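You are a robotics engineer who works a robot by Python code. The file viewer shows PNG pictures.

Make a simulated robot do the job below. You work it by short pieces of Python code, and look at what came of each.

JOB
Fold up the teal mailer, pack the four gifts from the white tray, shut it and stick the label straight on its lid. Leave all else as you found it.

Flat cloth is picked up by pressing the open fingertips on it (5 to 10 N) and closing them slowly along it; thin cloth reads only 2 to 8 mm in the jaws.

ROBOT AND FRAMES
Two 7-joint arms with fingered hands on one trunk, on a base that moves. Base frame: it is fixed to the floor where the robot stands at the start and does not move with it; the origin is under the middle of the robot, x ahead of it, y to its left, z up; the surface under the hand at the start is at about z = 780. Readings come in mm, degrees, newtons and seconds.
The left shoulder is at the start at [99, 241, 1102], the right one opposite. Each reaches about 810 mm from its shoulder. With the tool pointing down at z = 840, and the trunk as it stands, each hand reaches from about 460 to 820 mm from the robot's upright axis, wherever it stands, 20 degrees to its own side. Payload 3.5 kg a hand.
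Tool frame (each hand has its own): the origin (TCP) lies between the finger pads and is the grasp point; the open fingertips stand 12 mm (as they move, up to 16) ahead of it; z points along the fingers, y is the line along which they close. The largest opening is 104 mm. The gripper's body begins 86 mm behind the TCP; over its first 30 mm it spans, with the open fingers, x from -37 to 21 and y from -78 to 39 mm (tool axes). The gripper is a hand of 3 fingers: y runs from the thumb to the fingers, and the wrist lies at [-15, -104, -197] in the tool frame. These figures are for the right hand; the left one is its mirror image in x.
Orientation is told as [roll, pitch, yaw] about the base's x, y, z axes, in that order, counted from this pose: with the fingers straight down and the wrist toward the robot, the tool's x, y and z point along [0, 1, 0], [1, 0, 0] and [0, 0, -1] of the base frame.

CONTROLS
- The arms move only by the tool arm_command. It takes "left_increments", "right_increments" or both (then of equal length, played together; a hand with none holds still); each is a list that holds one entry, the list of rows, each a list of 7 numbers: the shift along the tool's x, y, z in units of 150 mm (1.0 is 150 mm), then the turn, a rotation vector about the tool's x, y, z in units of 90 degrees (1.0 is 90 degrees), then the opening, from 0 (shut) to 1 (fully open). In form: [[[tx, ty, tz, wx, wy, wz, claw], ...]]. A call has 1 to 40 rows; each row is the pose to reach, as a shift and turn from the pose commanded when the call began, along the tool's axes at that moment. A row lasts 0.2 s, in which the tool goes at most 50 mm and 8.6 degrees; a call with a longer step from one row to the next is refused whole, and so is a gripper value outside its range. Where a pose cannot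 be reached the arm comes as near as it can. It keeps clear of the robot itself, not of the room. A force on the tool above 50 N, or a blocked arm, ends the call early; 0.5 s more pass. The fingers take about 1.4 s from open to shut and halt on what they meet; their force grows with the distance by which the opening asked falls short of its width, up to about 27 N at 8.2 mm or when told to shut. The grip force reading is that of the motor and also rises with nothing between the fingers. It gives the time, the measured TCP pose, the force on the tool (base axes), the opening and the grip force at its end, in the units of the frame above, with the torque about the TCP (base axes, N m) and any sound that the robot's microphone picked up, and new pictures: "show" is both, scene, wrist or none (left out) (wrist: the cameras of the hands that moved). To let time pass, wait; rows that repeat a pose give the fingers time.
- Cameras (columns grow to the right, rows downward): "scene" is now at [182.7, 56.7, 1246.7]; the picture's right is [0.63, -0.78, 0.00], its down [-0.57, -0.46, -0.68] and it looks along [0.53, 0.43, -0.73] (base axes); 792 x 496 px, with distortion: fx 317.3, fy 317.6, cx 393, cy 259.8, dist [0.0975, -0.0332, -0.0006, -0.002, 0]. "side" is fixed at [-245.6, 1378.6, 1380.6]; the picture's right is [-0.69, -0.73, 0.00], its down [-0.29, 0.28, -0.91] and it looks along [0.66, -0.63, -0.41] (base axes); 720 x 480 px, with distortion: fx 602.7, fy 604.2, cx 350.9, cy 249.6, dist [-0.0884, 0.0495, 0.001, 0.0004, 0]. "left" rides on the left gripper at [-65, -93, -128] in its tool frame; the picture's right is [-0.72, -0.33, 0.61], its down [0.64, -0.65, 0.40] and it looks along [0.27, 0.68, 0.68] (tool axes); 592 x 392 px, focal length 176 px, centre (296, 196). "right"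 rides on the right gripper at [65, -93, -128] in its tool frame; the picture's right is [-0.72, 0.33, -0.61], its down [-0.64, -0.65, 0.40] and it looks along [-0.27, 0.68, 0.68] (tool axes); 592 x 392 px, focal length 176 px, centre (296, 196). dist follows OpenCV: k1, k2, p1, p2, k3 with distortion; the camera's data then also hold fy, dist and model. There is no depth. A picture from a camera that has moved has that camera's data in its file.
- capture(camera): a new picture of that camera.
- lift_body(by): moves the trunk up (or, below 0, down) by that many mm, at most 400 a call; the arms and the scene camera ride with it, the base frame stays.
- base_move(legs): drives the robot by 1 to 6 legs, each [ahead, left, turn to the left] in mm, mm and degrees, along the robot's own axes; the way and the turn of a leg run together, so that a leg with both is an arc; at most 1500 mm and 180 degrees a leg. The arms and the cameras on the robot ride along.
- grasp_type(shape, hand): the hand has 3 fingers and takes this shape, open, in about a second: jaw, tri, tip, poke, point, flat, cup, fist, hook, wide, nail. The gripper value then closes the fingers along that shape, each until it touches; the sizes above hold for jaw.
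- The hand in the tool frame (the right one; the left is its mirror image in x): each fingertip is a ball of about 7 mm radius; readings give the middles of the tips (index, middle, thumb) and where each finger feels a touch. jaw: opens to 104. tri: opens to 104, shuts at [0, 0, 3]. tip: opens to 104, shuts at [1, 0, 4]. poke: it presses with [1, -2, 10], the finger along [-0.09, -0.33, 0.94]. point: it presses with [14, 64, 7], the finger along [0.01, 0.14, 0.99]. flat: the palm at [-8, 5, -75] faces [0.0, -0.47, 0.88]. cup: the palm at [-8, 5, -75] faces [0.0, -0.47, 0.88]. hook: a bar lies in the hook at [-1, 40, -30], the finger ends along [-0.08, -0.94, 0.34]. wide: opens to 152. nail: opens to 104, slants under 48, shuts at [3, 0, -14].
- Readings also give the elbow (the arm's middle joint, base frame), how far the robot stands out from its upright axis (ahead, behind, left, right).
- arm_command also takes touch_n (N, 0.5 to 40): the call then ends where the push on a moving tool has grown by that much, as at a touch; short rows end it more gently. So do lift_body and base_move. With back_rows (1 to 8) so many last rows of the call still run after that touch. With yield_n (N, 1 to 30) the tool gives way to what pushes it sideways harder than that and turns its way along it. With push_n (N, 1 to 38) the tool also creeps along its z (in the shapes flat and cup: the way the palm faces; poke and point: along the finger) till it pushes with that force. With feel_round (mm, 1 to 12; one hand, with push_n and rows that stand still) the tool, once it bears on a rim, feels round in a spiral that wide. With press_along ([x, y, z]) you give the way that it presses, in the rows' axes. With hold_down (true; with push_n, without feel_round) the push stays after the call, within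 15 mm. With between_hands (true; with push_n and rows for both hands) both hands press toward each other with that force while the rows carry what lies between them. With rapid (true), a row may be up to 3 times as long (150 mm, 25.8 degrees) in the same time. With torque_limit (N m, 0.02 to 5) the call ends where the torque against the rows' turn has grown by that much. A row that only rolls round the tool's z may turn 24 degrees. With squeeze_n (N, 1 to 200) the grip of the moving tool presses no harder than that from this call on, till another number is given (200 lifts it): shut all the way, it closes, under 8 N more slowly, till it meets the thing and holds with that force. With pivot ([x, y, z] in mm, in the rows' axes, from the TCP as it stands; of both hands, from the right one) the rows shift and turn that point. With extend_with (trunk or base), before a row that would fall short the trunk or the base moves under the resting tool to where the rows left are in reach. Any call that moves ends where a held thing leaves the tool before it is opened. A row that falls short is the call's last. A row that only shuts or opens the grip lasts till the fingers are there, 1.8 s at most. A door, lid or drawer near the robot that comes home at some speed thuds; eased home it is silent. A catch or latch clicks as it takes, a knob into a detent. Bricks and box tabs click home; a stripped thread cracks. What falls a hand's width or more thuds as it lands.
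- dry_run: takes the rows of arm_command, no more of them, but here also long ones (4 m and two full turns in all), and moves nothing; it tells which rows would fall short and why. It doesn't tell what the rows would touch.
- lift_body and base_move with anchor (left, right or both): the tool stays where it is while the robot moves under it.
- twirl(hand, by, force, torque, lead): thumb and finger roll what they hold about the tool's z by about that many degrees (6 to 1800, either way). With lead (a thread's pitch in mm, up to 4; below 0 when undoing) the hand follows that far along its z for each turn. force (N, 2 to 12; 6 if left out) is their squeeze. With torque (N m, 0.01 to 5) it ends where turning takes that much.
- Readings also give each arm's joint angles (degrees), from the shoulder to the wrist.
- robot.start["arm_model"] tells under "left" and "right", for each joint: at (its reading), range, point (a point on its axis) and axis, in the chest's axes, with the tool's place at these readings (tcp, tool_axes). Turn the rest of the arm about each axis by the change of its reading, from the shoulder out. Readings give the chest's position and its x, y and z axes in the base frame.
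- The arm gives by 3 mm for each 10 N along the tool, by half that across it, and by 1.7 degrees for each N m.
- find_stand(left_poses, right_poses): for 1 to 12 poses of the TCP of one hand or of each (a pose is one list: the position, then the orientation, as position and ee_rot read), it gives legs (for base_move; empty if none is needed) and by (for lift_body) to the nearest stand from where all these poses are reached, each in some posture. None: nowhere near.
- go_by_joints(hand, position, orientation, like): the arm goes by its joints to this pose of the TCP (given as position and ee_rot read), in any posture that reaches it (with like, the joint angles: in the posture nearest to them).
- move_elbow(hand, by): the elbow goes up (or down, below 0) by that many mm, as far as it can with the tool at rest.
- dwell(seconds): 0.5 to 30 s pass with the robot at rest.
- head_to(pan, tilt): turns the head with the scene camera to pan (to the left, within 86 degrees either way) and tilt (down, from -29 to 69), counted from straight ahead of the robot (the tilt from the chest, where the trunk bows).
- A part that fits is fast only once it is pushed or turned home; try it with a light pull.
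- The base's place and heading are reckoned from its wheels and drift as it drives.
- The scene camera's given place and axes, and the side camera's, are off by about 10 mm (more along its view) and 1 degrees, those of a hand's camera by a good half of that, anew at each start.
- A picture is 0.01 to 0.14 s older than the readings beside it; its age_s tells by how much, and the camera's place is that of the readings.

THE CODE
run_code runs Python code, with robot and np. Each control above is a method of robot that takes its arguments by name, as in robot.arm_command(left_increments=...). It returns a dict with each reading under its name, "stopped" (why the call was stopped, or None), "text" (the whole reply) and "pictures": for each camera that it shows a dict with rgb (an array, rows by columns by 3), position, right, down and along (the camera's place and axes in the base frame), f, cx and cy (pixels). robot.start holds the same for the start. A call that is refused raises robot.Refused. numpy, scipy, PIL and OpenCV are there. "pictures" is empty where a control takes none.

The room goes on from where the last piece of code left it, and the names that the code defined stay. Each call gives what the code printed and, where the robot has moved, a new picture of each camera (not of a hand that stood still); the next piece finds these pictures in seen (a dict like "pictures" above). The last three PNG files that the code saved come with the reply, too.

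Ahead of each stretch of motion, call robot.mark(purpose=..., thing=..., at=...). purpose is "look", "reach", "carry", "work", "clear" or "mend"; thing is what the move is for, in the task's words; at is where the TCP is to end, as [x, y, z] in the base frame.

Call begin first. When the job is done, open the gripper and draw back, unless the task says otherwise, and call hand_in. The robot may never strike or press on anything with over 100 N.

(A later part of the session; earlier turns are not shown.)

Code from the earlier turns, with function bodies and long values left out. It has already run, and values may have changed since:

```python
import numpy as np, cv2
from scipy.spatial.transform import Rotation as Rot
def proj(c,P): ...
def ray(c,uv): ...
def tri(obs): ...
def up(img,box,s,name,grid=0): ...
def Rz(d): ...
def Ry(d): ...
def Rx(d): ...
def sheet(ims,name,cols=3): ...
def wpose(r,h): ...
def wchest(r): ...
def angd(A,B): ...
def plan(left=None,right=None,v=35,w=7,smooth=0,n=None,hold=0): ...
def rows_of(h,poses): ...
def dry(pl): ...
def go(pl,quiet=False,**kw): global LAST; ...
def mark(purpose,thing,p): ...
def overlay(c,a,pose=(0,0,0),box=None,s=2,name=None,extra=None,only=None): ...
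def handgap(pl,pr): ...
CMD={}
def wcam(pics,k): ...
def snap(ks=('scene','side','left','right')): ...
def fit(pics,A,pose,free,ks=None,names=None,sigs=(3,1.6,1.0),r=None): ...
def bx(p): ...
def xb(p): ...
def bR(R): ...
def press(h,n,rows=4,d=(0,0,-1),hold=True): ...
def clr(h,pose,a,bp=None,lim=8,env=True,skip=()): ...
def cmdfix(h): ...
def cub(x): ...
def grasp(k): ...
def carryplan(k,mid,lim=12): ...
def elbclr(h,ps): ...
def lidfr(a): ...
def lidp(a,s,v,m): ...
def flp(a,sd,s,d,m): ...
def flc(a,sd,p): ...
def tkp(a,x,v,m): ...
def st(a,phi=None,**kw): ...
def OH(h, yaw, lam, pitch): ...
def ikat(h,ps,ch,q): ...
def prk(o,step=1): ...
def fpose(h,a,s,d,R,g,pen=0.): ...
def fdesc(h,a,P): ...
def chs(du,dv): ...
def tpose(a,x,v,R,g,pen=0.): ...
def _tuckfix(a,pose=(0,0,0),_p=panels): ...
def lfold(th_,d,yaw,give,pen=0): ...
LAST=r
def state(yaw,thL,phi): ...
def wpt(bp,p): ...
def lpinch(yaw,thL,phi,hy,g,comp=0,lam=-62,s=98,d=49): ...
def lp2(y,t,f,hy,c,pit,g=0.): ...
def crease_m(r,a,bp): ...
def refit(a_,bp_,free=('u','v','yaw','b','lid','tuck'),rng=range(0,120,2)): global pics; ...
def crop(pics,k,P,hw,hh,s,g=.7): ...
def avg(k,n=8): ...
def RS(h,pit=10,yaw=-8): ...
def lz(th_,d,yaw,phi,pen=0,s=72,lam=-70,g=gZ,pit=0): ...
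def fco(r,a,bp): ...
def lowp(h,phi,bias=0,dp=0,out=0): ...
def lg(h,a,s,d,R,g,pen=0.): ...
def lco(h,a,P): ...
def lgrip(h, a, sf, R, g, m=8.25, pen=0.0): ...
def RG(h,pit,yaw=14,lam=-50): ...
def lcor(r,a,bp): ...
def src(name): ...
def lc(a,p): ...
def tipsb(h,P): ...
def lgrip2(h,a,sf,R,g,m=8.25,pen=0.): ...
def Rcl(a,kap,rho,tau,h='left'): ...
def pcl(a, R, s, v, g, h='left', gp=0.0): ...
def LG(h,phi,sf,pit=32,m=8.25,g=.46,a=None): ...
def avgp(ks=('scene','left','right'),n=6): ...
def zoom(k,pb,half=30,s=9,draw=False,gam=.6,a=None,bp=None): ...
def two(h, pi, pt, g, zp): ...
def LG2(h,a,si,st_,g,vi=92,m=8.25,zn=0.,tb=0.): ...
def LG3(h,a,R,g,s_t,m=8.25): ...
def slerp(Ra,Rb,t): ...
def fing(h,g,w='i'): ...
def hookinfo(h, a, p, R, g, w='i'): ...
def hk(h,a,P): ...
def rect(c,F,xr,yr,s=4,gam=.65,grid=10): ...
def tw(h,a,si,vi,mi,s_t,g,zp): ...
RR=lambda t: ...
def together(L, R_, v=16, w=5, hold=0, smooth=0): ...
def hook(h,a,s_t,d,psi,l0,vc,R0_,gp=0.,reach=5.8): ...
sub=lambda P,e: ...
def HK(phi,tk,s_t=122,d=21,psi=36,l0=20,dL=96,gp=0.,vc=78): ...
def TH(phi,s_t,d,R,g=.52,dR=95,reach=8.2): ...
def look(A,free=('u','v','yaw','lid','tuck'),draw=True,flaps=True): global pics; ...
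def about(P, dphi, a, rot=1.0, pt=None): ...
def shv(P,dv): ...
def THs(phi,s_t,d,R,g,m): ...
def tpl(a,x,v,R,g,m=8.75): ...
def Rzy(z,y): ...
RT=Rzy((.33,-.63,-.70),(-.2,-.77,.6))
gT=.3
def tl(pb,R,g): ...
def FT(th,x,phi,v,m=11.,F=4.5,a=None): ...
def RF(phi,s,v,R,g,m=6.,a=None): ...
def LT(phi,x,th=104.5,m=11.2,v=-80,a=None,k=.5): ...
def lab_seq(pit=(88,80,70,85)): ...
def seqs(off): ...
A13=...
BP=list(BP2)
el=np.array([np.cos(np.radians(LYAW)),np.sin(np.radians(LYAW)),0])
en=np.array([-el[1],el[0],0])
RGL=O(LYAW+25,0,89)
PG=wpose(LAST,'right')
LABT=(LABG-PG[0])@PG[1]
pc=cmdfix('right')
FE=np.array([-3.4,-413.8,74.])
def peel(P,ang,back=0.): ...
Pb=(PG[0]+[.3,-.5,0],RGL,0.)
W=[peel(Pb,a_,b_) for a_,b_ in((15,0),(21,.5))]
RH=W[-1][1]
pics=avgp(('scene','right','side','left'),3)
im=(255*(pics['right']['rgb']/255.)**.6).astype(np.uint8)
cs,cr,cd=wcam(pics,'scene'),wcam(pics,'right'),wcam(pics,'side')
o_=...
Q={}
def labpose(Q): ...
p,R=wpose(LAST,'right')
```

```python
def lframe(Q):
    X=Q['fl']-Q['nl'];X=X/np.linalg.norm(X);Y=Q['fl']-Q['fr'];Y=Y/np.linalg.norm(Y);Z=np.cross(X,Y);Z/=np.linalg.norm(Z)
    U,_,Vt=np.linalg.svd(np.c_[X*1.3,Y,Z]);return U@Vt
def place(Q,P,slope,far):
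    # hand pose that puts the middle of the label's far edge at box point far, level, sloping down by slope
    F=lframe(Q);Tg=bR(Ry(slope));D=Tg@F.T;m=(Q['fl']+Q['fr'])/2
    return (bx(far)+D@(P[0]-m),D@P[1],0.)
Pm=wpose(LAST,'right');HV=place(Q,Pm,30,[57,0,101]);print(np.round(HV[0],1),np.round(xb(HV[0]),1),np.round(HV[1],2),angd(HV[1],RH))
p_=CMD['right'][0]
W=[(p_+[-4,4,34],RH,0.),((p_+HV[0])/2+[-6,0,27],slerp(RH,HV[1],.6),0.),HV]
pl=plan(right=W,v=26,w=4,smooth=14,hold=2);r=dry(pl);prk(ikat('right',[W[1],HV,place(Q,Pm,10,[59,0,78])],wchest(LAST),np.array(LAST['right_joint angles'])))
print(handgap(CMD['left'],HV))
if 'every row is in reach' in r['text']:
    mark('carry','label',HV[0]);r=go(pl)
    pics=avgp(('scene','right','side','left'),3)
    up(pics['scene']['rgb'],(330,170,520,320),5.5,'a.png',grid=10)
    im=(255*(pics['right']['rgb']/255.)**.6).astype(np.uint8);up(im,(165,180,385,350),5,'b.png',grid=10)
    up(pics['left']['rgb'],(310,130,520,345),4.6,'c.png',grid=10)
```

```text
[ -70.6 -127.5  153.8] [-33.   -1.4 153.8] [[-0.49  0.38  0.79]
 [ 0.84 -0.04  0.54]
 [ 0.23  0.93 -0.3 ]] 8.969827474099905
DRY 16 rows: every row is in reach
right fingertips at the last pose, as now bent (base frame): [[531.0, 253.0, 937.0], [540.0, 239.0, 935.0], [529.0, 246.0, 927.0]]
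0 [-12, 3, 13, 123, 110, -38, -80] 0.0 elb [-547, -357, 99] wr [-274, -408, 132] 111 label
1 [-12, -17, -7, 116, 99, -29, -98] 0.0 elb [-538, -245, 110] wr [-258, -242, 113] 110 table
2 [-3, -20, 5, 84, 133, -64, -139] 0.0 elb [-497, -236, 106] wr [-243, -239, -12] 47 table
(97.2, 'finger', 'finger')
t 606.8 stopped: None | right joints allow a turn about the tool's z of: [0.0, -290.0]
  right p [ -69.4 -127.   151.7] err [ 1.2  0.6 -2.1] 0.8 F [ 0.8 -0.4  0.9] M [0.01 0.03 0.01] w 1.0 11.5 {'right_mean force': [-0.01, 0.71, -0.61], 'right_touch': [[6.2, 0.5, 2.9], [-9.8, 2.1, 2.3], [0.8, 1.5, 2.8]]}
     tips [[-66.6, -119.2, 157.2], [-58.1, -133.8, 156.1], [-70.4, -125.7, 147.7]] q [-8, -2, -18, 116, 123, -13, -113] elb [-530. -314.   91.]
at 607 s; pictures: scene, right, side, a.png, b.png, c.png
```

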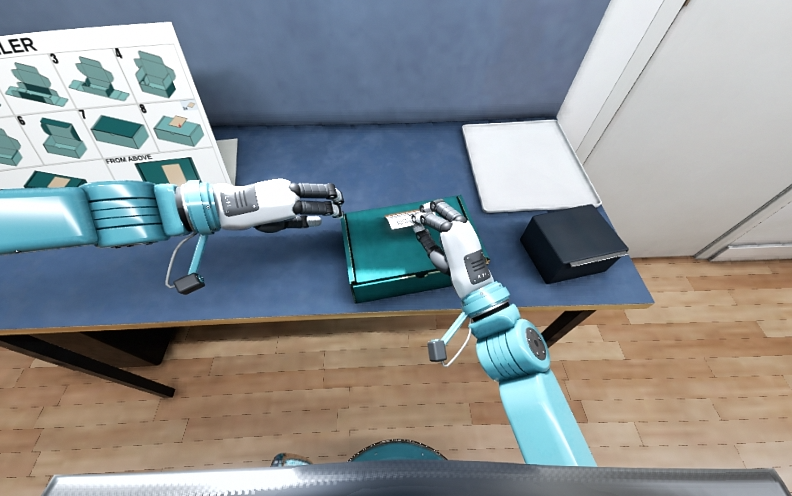

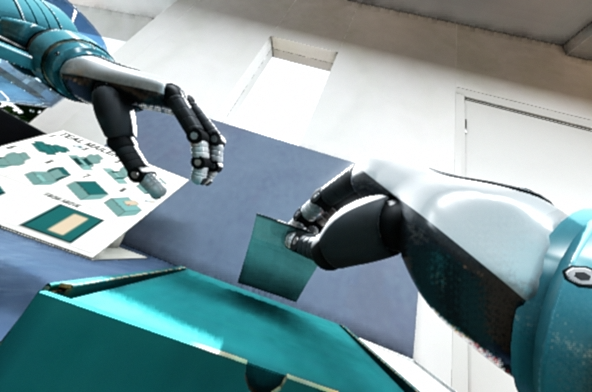

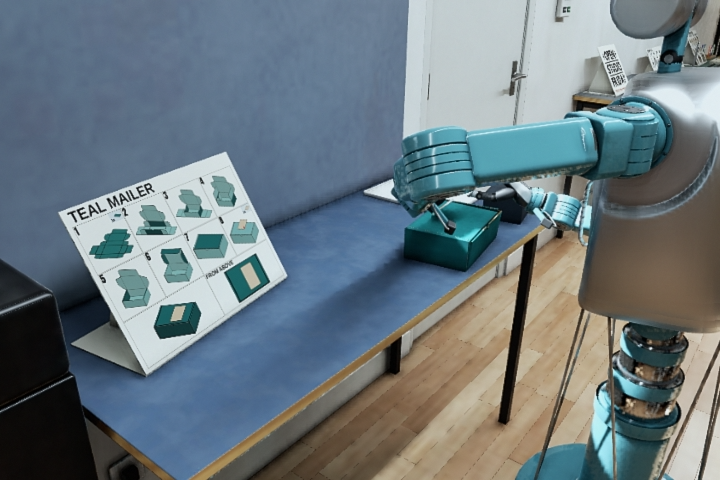

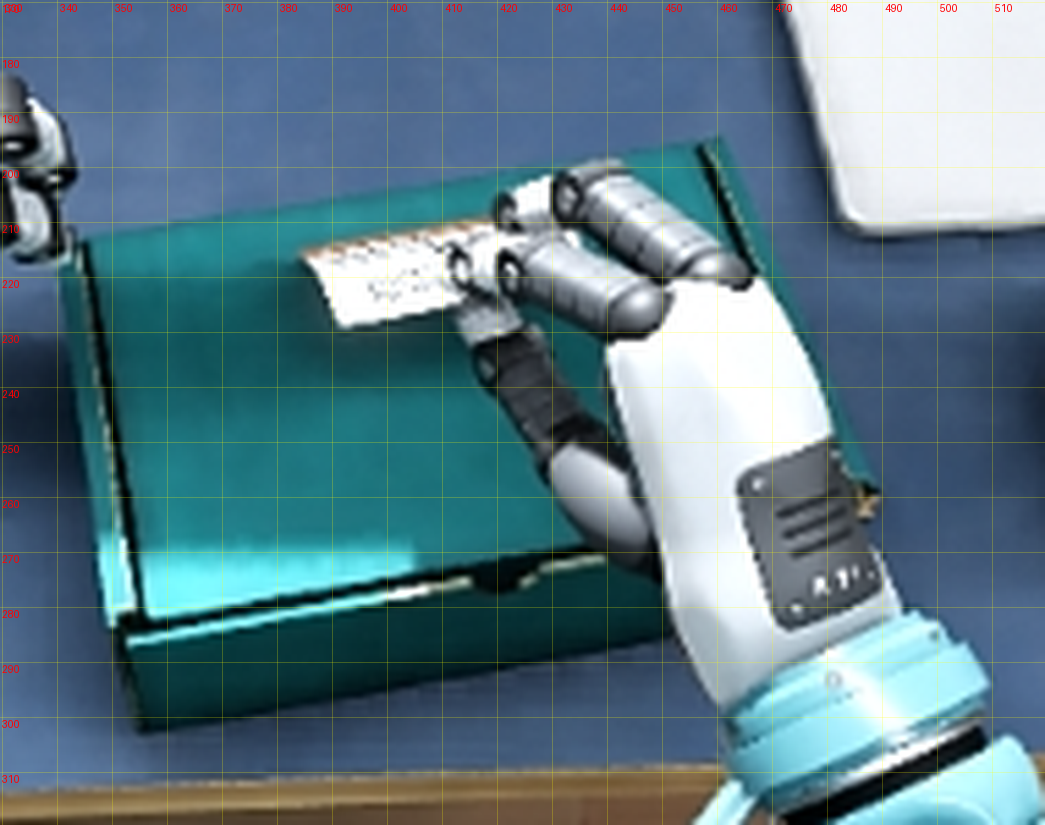

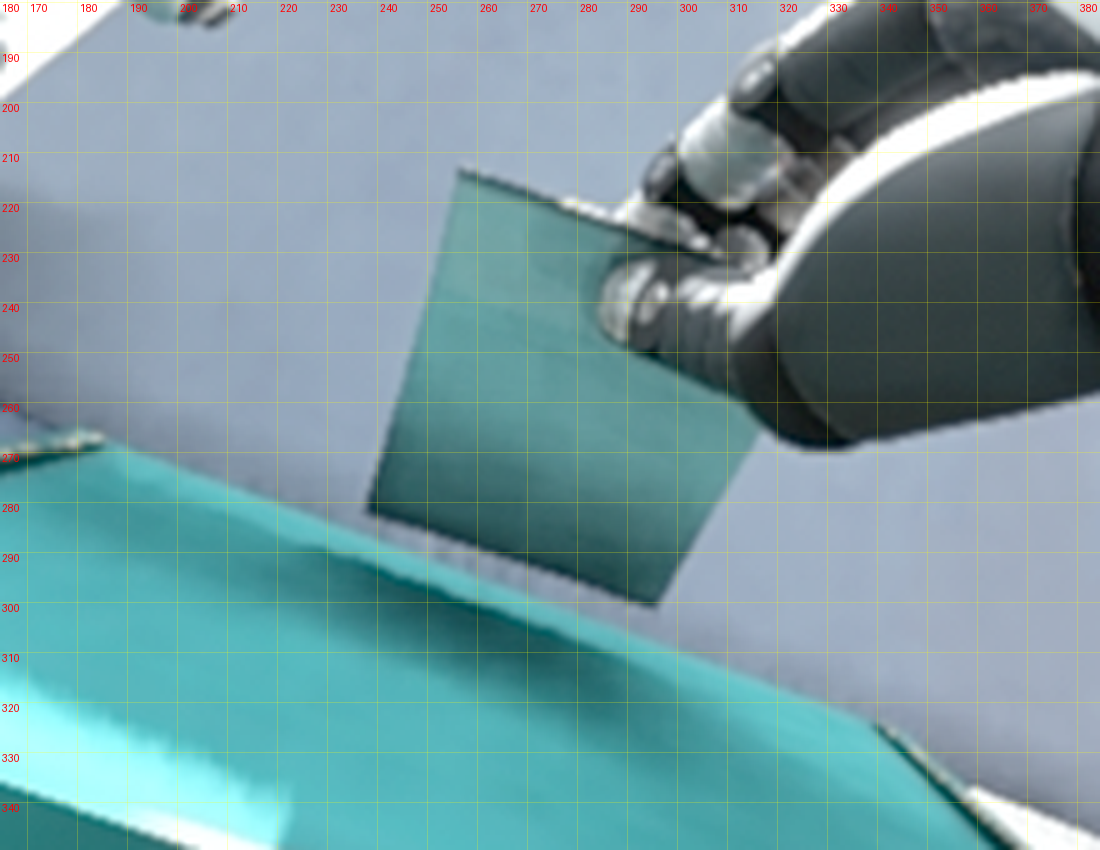

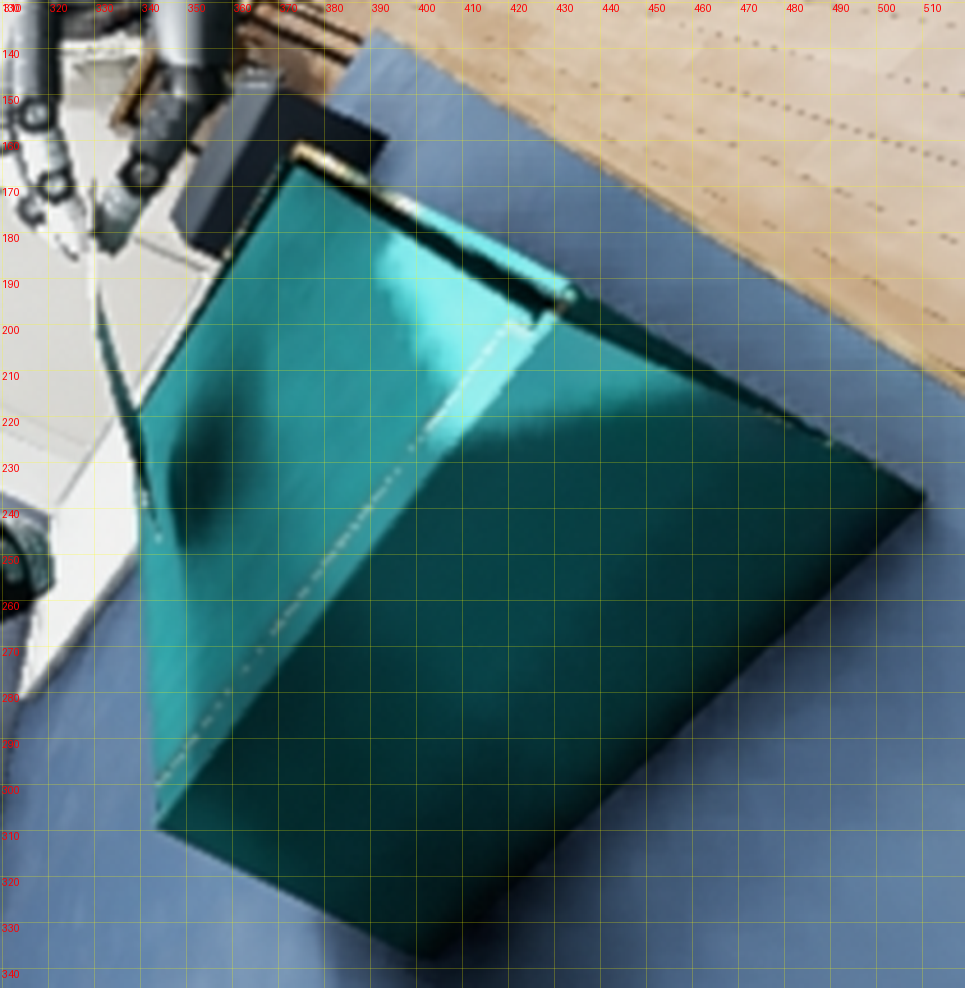

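```python
cs,cr,cl=wcam(pics,'scene'),wcam(pics,'right'),wcam(pics,'left')
A14,BP3=fit(pics,dict(A13),BP,['u','v','yaw'],ks=['scene','right','left'],names=['front','back','lid','oL','oR'],sigs=(2,1.2,.8))
for k in('scene','right','left'):fit(pics,dict(A13),BP3,['u','v','yaw'],ks=[k],names=['front','back','lid','oL','oR'],sigs=(2,1.2,.8))
BP=list(BP3)
o_={'nl':[(cs,(391.3,229.2)),(cr,(255.7,213.3))],'fl':[(cs,(384.2,215.8)),(cr,(237.6,281.7))],'fl3':[(cs,(384.2,215.8)),(cr,(237.6,281.7)),(cl,(344,247))],'lid bl':[(cs,(345.6,213.4)),(cr,(184.5,268.2))],'lid br':[(cs,(456.6,196)),(cr,(339.6,324.8))],'notch':[(cs,(420,277)),(cr,(262,391))]}
Q2={}
for k,v in o_.items():Q2[k],e=tri(v);print(k,np.round(xb(Q2[k]),1),e)
rr=ray(cr,(295.7,300.7))[0]
for t in np.arange(200,290,6.):
    x=cr['position']+rr*t;print(t,np.round(xb(x),1),round(np.linalg.norm(x-Q2['fl']),1),np.round(proj(cl,x),1),np.round(proj(cs,x),1))
ims=[overlay(dict(cr,rgb=(255*(cr['rgb']/255.)**.7).astype(np.uint8)),A14,BP,(20,190,440,392),2.6,only=['lid','front','oL','oR']),overlay(cs,A14,BP,(330,185,500,310),6.4,only=['lid','front','oL','oR'])];sheet(ims,'a.png',1)
up((255*(pics['left']['rgb']/255.)**1.6).astype(np.uint8),(310,155,370,260),10,'c.png',grid=10)
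```

```text
fit {'f': 88.3, 'efL': 90.0, 'dR': 85.5, 'b': 90.0, 'lid': 92.3, 'efR': 91.0, 'ebR': 91.0, 'ebL': 90.0, 'dL': 87.0, 'oR': 90.0, 'iR': 180.0, 'oL': 90.0, 'iL': 180.0, 'tuck': 90.0} [-38.14, -119.82, 10.51] 522
fit {'f': 88.3, 'efL': 90.0, 'dR': 85.5, 'b': 90.0, 'lid': 92.3, 'efR': 91.0, 'ebR': 91.0, 'ebL': 90.0, 'dL': 87.0, 'oR': 90.0, 'iR': 180.0, 'oL': 90.0, 'iL': 180.0, 'tuck': 90.0} [-38.59, -119.13, 10.41] 190
fit {'f': 88.3, 'efL': 90.0, 'dR': 85.5, 'b': 90.0, 'lid': 92.3, 'efR': 91.0, 'ebR': 91.0, 'ebL': 90.0, 'dL': 87.0, 'oR': 90.0, 'iR': 180.0, 'oL': 90.0, 'iL': 180.0, 'tuck': 90.0} [-35.04, -121.62, 9.31] 105
fit {'f': 88.3, 'efL': 90.0, 'dR': 85.5, 'b': 90.0, 'lid': 92.3, 'efR': 91.0, 'ebR': 91.0, 'ebL': 90.0, 'dL': 87.0, 'oR': 90.0, 'iR': 180.0, 'oL': 90.0, 'iL': 180.0, 'tuck': 90.0} [-38.02, -119.95, 10.72] 237
nl [-41.1  40.4 154.6] [array([ 0.8, -0.3]), array([-1.4, -0.3])]
fl [45.5 37.6 86.4] [array([ 0.7, -0.3]), array([-1.1, -0.1])]
fl3 [46.7 37.6 86.7] [array([ 0.5, -0.8]), array([-0.9, -0.5]), array([ 0.9, -0.1])]
lid bl [ 73.3 108.5  76. ] [array([-0.3,  0.2]), array([ 0.5, -0. ])]
lid br [  75.2 -111.8   76.3] [array([0.9, 0.1]), array([-1.3, -0.6])]
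notch [-81.8  -2.6  64.8] [array([ 1.8, -0.2]), array([-5.9, -1.6])]
200.0 [ -5.1 -26.5  96.5] 82.3 [351.7 202.1] [425.9 228. ]
206.0 [  0.7 -27.9  95.7] 79.9 [350.4 204.7] [425.8 225.7]
212.0 [  6.5 -29.2  94.9] 77.8 [349.1 207.3] [425.7 223.4]
218.0 [ 12.3 -30.6  94. ] 76.2 [347.9 209.8] [425.7 221.1]
224.0 [ 18.1 -31.9  93.2] 75.0 [346.6 212.3] [425.6 218.8]
230.0 [ 23.9 -33.3  92.4] 74.3 [345.4 214.8] [425.5 216.6]
236.0 [ 29.6 -34.6  91.6] 74.1 [344.3 217.2] [425.4 214.4]
242.0 [ 35.4 -36.   90.8] 74.4 [343.1 219.5] [425.3 212.2]
248.0 [ 41.2 -37.3  89.9] 75.1 [342.  221.8] [425.2 210. ]
254.0 [ 47.  -38.7  89.1] 76.3 [340.9 224.1] [425.1 207.9]
260.0 [ 52.8 -40.   88.3] 78.0 [339.8 226.3] [425.  205.8]
266.0 [ 58.6 -41.4  87.5] 80.0 [338.8 228.5] [424.9 203.7]
272.0 [ 64.4 -42.7  86.6] 82.5 [337.7 230.6] [424.9 201.7]
278.0 [ 70.2 -44.1  85.8] 85.3 [336.7 232.7] [424.8 199.7]
284.0 [ 75.9 -45.5  85. ] 88.4 [335.7 234.8] [424.7 197.7]
at 607 s; pictures: a.png, c.png
```

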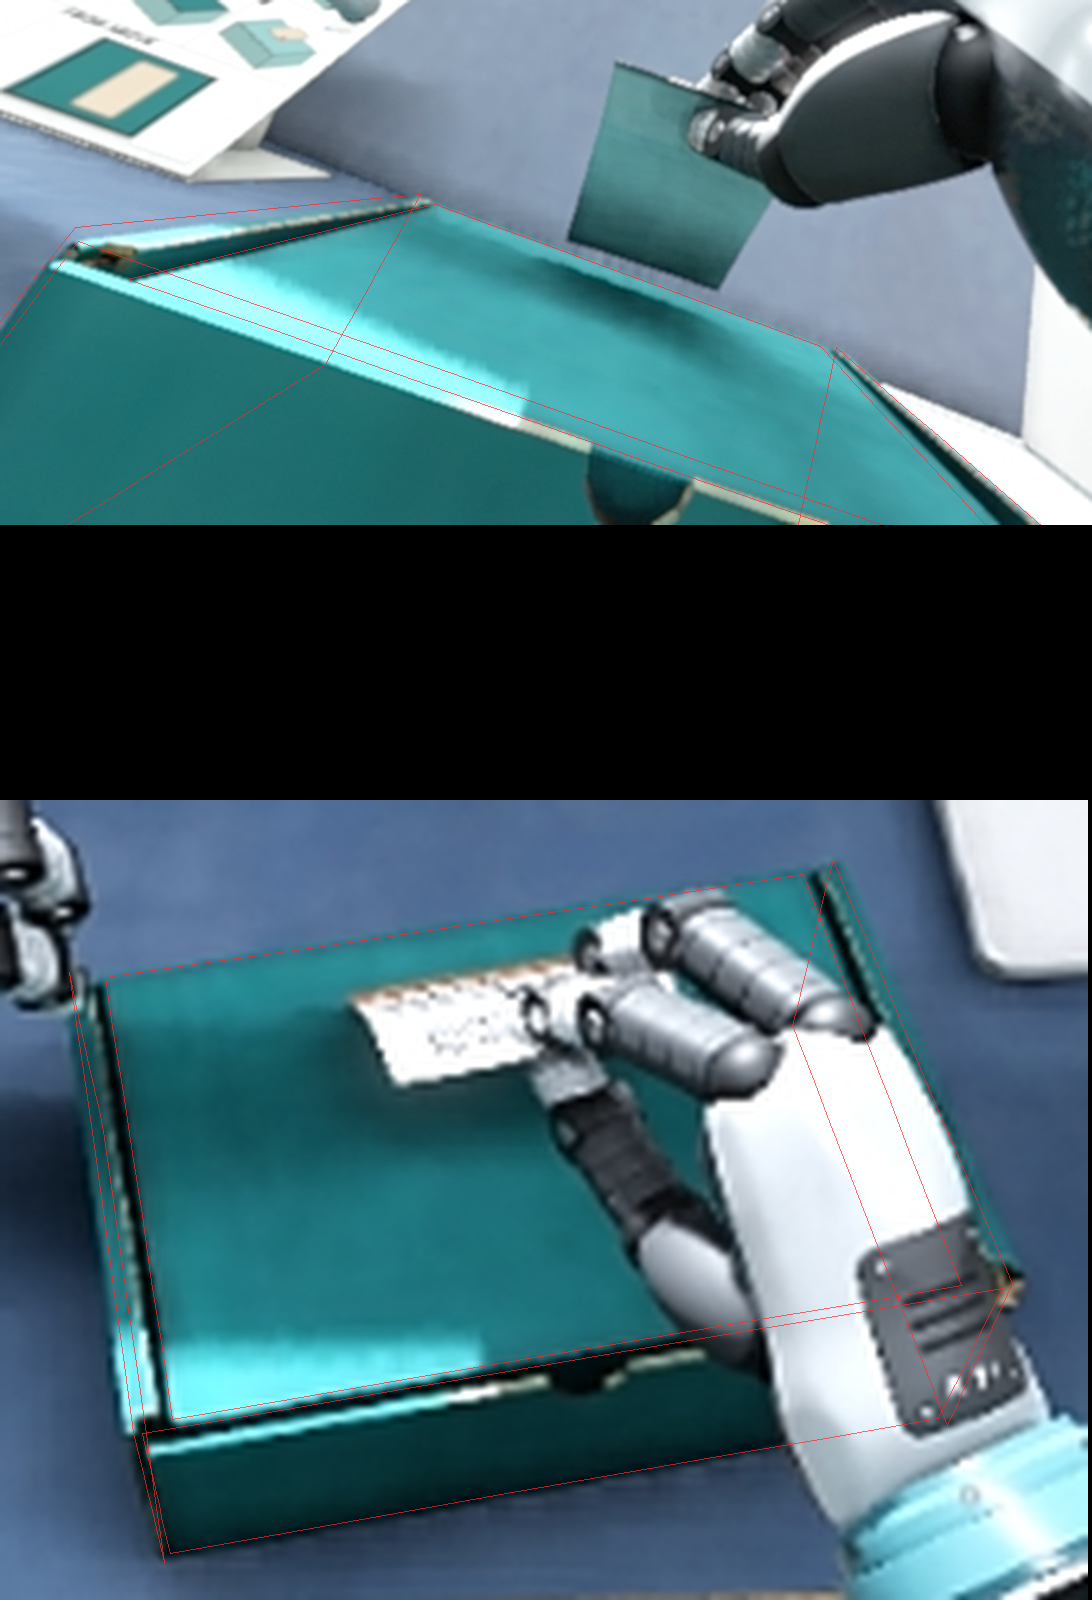

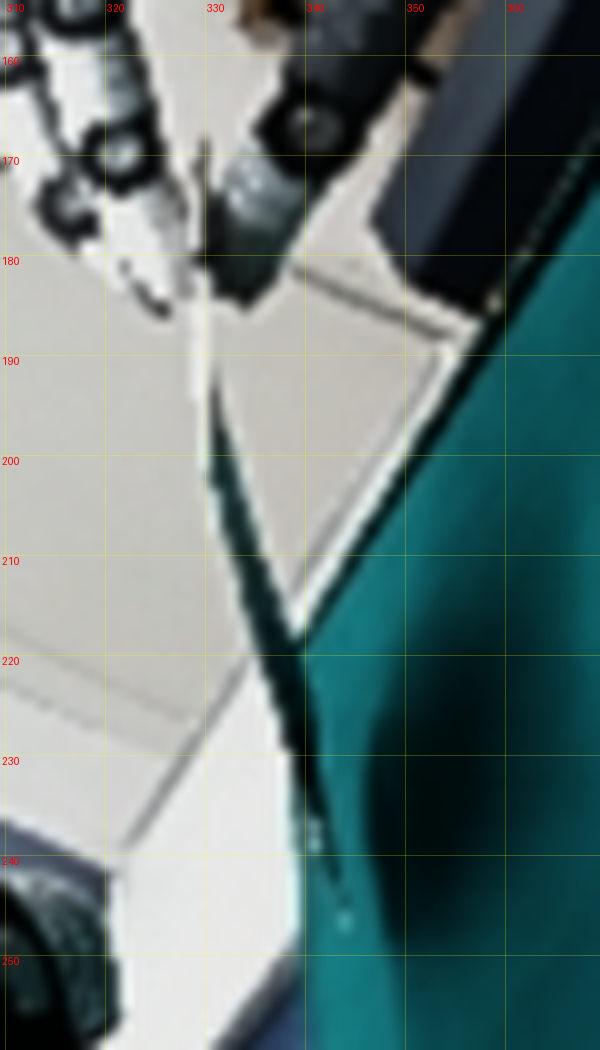

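```python
Pm=wpose(LAST,'right');pin=Pm[0]+Pm[1]@np.array([0,1.3,2.7]);print('pinch',np.round(xb(pin),1))
far0=bx([46.5,-.5,87.8])
def rp(dpin,roll,tilt,yaw=-.2):
    D=Rz(BP[2])@Rz(yaw)@Ry(tilt)@Rx(roll)@Rz(-BP[2]);return D
def RP_(pb,roll=2.,tilt=0.,g=0.):
    D=rp(None,roll,tilt);P=CMD0;return (bx(pb)+D@(P[0]-pin),D@P[1],g)
CMD0=CMD['right'];D=rp(None,2,0);off=xb(pin+D@(far0-pin))-xb(pin);print('far edge from pinch',np.round(off,1))
FAR=np.array([56.5,-1.3,76.3]);p1=FAR-off;print('pinch at first touch',np.round(p1,1))
PIN=[p1+[0,0,6],p1,np.array([FAR[0]-87.3,-1.3+(p1[1]+1.3)*.7,FAR[2]+52]),np.array([FAR[0]-94.4,-1.3+(p1[1]+1.3)*.4,FAR[2]+40]),np.array([FAR[0]-97.4,-1.3,FAR[2]+31]),np.array([FAR[0]-99.3,-1.3,FAR[2]+23])]
Rs=[RP_(p,2,0) for p in PIN];ACL=st(A14,-2.3,b=90,tuck=90)
for P in Rs[-2:]:print(np.round(xb(P[0]),1),clr('right',P,ACL,lim=9))
def LP(u,v,dz=0,R=None,g=gT): return tl(np.array([u,v,77.7-(76-u)*.04+10+dz]),RT if R is None else R,g)
Ls=[LP(20,110,58),LP(40,50,42),LP(48,5,16)]
print([handgap(P,Rs[-1]) for P in Ls+[LP(48,0)]],clr('left',LP(48,0),ACL,lim=10))
prk(ikat('right',Rs,wchest(LAST),np.array(LAST['right_joint angles'])));prk(ikat('left',Ls+[LP(48,0),LP(-50,0),LP(-50,-28),LP(50,-28)],wchest(LAST),np.array(LAST['left_joint angles'])))
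n=13;pl={'right':plan(right=Rs,n=n,v=8)['right'],'left':plan(left=Ls,n=n,v=20,smooth=8)['left']}
Pout=RP_(PIN[-1]+[-50,-22,6],2,0,.15)
r=dry(pl);print(robot.dry_run(right_increments=rows_of('right',Rs+[Pout]))['text'].split('\n')[0])
```

```text
pinch [-29.2  -0.4 152.1]
far edge from pinch [ 75.7   1.9 -64.2]
pinch at first touch [-19.2  -3.2 140.5]
[-45.   -2.6 109. ] {}
[-46.9  -2.6 101. ] {'thumb/front': 4.0, 'thumbbase/front': 5.9}
[(89.7, 'finger', 'finger'), (68.2, 'finger', 'finger'), (60.7, 'finger', 'finger'), (53.1, 'fingerbase', 'finger')] {'thumb/lid': 2.5}
0 [-7, -5, -15, 113, 125, -16, -114] 0.0 elb [-521, -304, 94] wr [-248, -241, 105] 97 table
1 [-7, -6, -14, 111, 125, -18, -115] 0.0 elb [-522, -300, 94] wr [-248, -241, 99] 93 table
2 [-10, -7, -13, 111, 126, -22, -118] 0.0 elb [-535, -292, 98] wr [-260, -243, 86] 94 table
3 [-12, -9, -11, 109, 127, -25, -120] 0.0 elb [-542, -286, 101] wr [-267, -244, 74] 93 table
4 [-12, -10, -10, 108, 128, -27, -122] 0.0 elb [-545, -281, 103] wr [-270, -243, 65] 91 table
5 [-12, -10, -9, 106, 129, -29, -123] 0.0 elb [-546, -278, 104] wr [-272, -244, 57] 89 table
0 [94, 54, -113, 109, 34, 18, 17] 0.0 elb [-263, 371, 362] wr [-108, 172, 241] 193 table
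1 [89, 42, -108, 100, 36, 15, 16] 0.0 elb [-225, 326, 339] wr [-78, 117, 225] 177 table
2 [84, 33, -105, 91, 37, 14, 14] 0.0 elb [-206, 286, 312] wr [-62, 74, 200] 152 table
3 [81, 32, -104, 88, 36, 15, 13] 0.0 elb [-205, 278, 301] wr [-61, 69, 184] 136 table
4 [91, 31, -124, 110, 107, 26, -55] 0.1 elb [-195, 278, 339] wr [-157, 51, 180] 132 table
5 [91, 26, -123, 107, 112, 27, -58] 0.0 elb [-184, 253, 337] wr [-152, 24, 180] 132 table
6 [101, 16, -136, 84, 86, 34, -14] 0.0 elb [-166, 209, 378] wr [-54, 42, 184] 136 table
DRY 13 rows: every row is in reach
left fingertips at the last pose, as now bent (base frame): [[601.0, 236.0, 907.0], [616.0, 241.0, 914.0], [604.0, 275.0, 882.0]]
right fingertips at the last pose, as now bent (base frame): [[517.0, 247.0, 884.0], [527.0, 234.0, 882.0], [515.0, 242.0, 874.0]]
every row is in reach
at 607 s; pictures: scene, side
```

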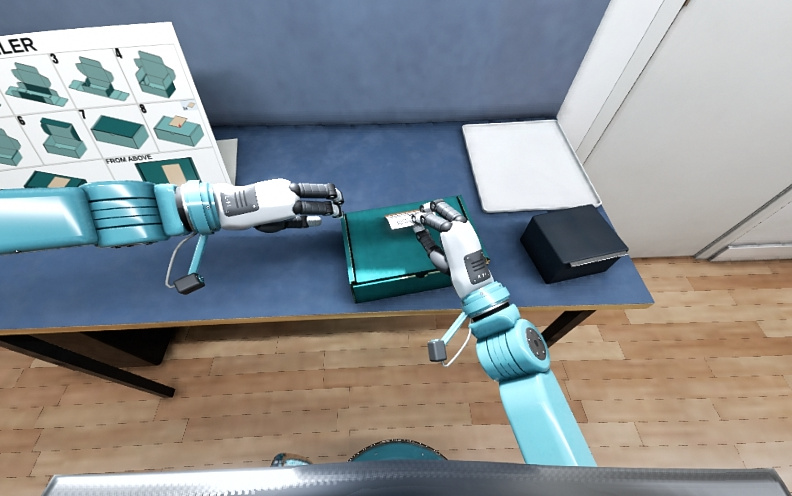

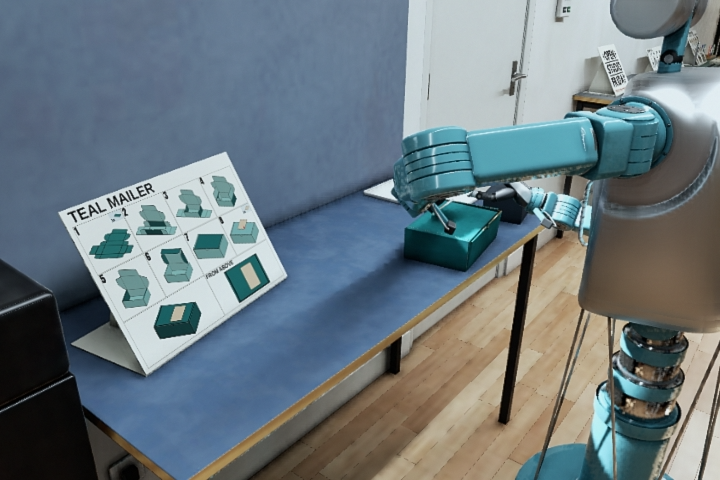

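```python
PIN[-1]=np.array([FAR[0]-98.5,-1.3,FAR[2]+26.5]);Rs=[RP_(p,2,0) for p in PIN]
pl=plan(right=Rs,v=7,w=3,hold=1)
mark('carry','label',Rs[-1][0]);r=go(pl)
pics=avgp(('scene','right','left'),4)
cs,cr,cl=wcam(pics,'scene'),wcam(pics,'right'),wcam(pics,'left')
A15,BP3=fit(pics,dict(A14),BP,['u','v','yaw'],ks=['scene','left'],names=['front','back','lid','oL','oR'],sigs=(2,1.2,.8))
def lidz(u): return 77.7-(76-u)*.04
sheet([rect(c,lambda x,y:bx([y,-x,lidz(y)]),(-125,125),(-90,90),3.4,gam=.9) for c in(cs,cl)],'a.png',2)
up((255*(pics['right']['rgb']/255.)**.7).astype(np.uint8),(165,180,385,320),5,'b.png',grid=10)
up(pics['left']['rgb'],(320,140,440,290),6,'c.png',grid=10)
```

```text
t 609.4 stopped: None | right joints allow a turn about the tool's z of: [0.0, -300.0]
  right p [ -79.8 -129.9  102.1] err [ 3.2  0.9 -2.4] 0.8 F [0.1 0.8 0. ] M [0.03 0.01 0.01] w 1.0 12.1 {'right_touch': [[6.1, 0.7, 2.3], [-9.5, 2.3, 3.2], [0.4, 1.3, 2.9]]}
     tips [[-76.9, -122.3, 107.8], [-68.6, -137.0, 106.2], [-80.8, -128.5, 98.2]] q [-10, -2, -16, 107, 148, -22, -138] elb [-537. -318.   96.]
fit {'f': 88.3, 'efL': 90.0, 'dR': 85.5, 'b': 90.0, 'lid': 92.3, 'efR': 91.0, 'ebR': 91.0, 'ebL': 90.0, 'dL': 87.0, 'oR': 90.0, 'iR': 180.0, 'oL': 90.0, 'iL': 180.0, 'tuck': 90.0} [-38.02, -119.9, 10.6] 411
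at 609 s; pictures: scene, right, side, a.png, b.png, c.png
```

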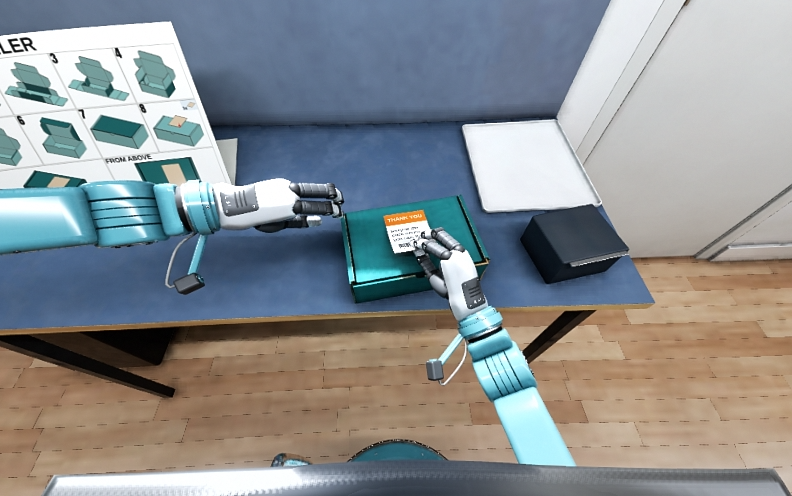

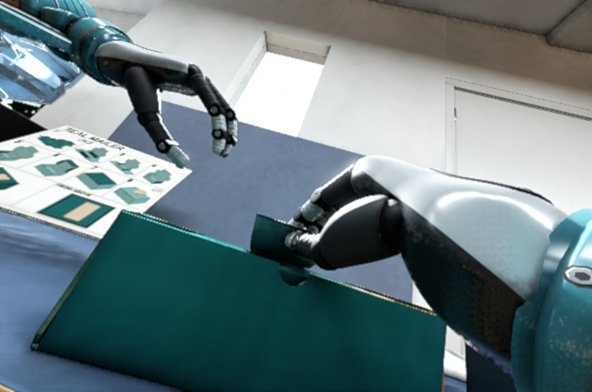

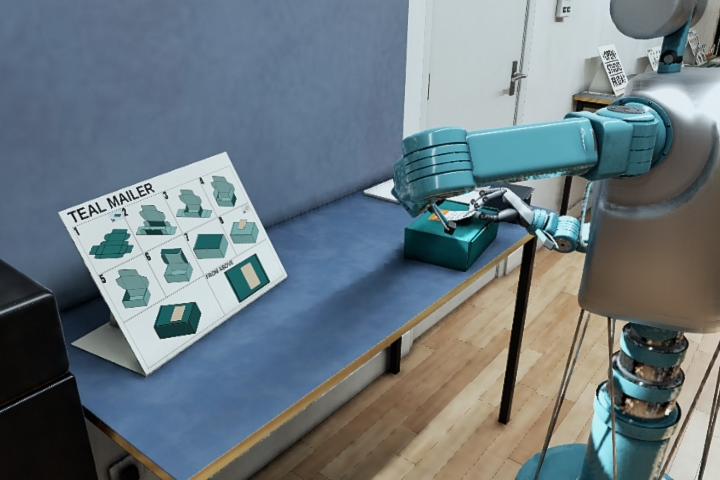

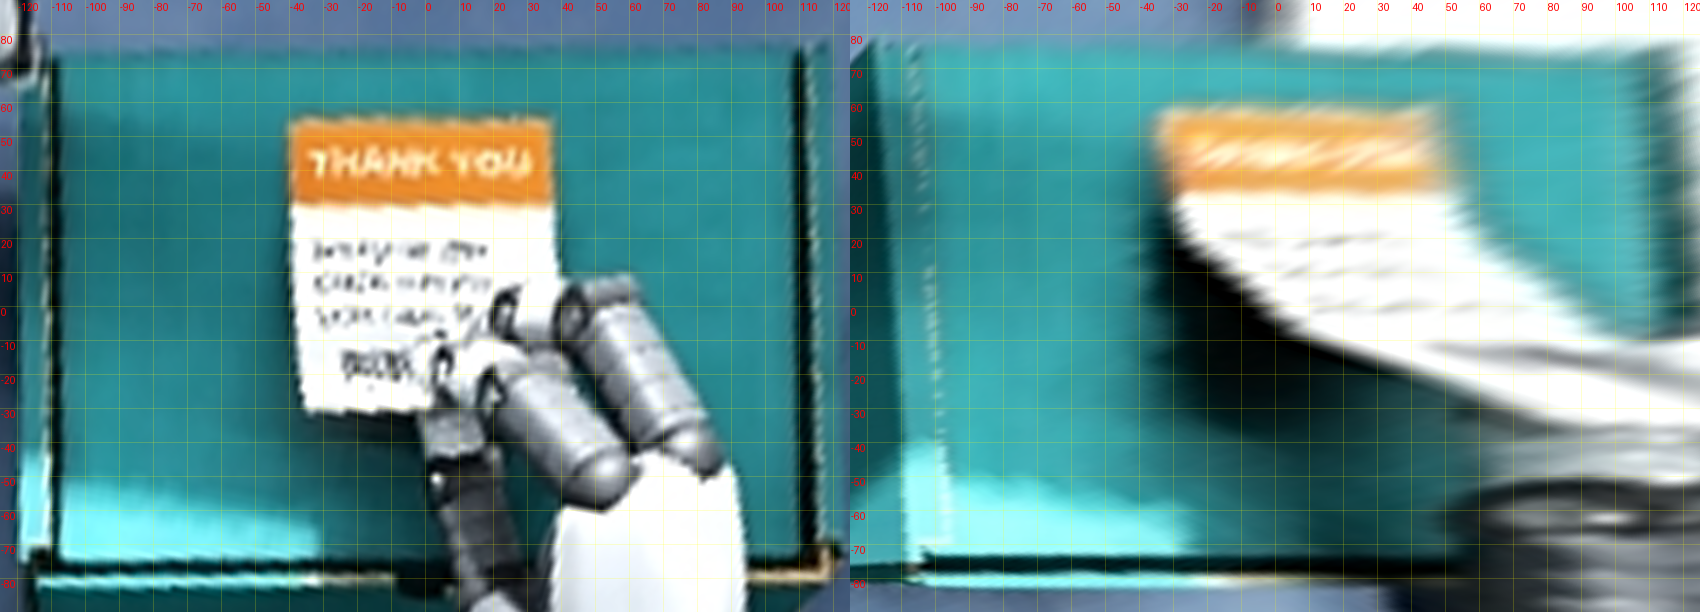

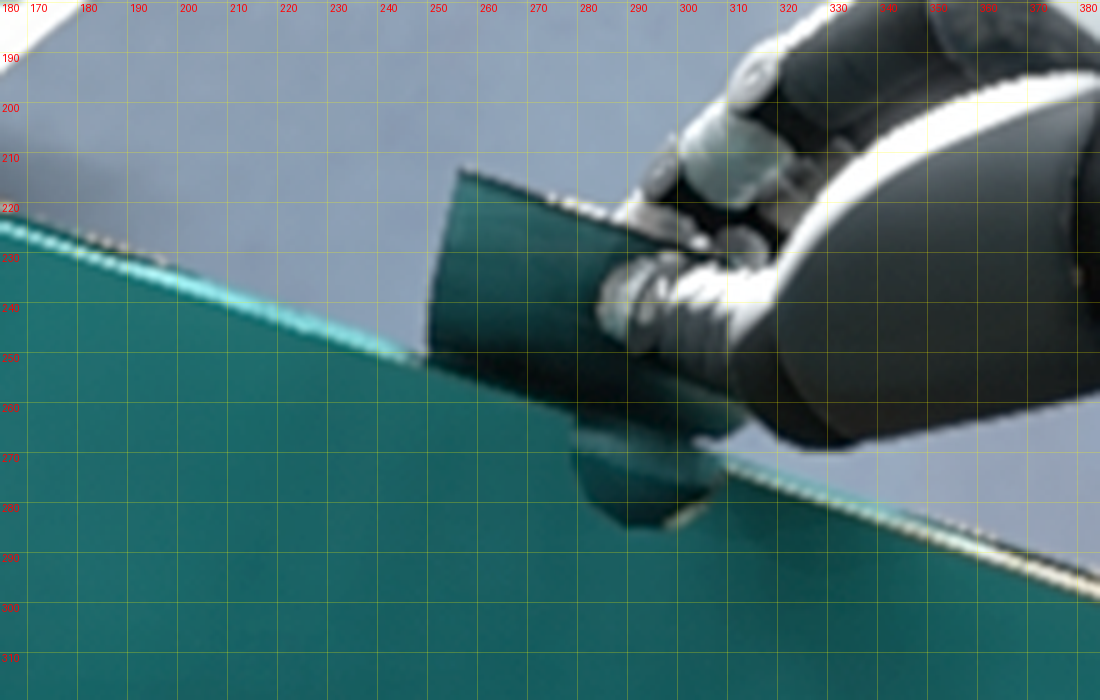

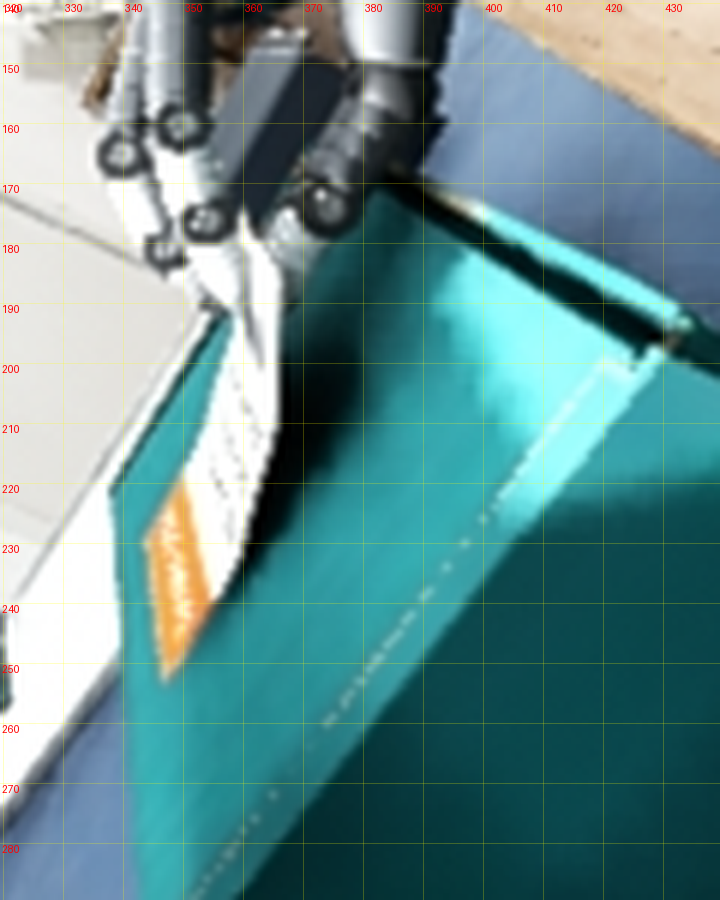

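```python
BP=list(BP3)
pc=cmdfix('left');CMD['left']=(pc,)+tuple(CMD['left'][1:])
Ls=[LP(25,85,52),LP(42,18,24),LP(45,0,4)]
pl=plan(left=Ls,v=24,smooth=10);print(min(handgap(P,wpose(LAST,'right')+(0.,)) for P in pl['left']))
mark('work','label',LP(45,0)[0]);r=go(pl)
r=press('left',5,rows=4)
pics=snap(('scene','right','left'))
up(pics['left']['rgb'],(250,150,450,340),4.5,'c.png')
up((255*(pics['right']['rgb']/255.)**.7).astype(np.uint8),(165,140,385,320),4,'b.png')
```

```text
cmd left [[-67.5, 12.5, 165.2], [-66.8, 12.5, 165.4], [-67.0, 13.6, 166.3]] was [-68.2  11.5 165.8]
(48.5, 'fingerbase', 'finger')
t 611.7 stopped: None | left joints allow a turn about the tool's z of: [250.0, -70.0]
  left p [   3.9 -129.7  106. ] err [ 0.  -0.8 -0.3] 0.3 F [-0.4 -0.1 -0.4] M [-0.   -0.03 -0.02] w 30.6 0.0 
     tips [[-1.1, -151.4, 115.0], [13.8, -147.1, 121.8], [6.0, -113.0, 89.9]] q [81, 32, -103, 89, 35, 14, 13] elb [-208.  279.  300.]
t 613.0 stopped: None | left joints allow a turn about the tool's z of: [250.0, -70.0]
  left p [   4.4 -128.9  101.3] err [0. 0. 0.] 0.0 F [-0.3  0.6  4. ] M [ 0.08 -0.05  0.  ] w 29.8 0.1 {'left_mean force': [-0.15, 0.12, 2.59], 'left_still pressing with': 5, 'left_touch': [None, None, [-3.4, -25.3, 12.2]]}
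     tips [[-0.5, -150.7, 110.3], [14.4, -146.4, 117.1], [8.1, -113.1, 86.2]] q [81, 32, -103, 89, 35, 14, 13] elb [-204.  282.  294.]
at 613 s; pictures: scene, left, side, c.png, b.png
```

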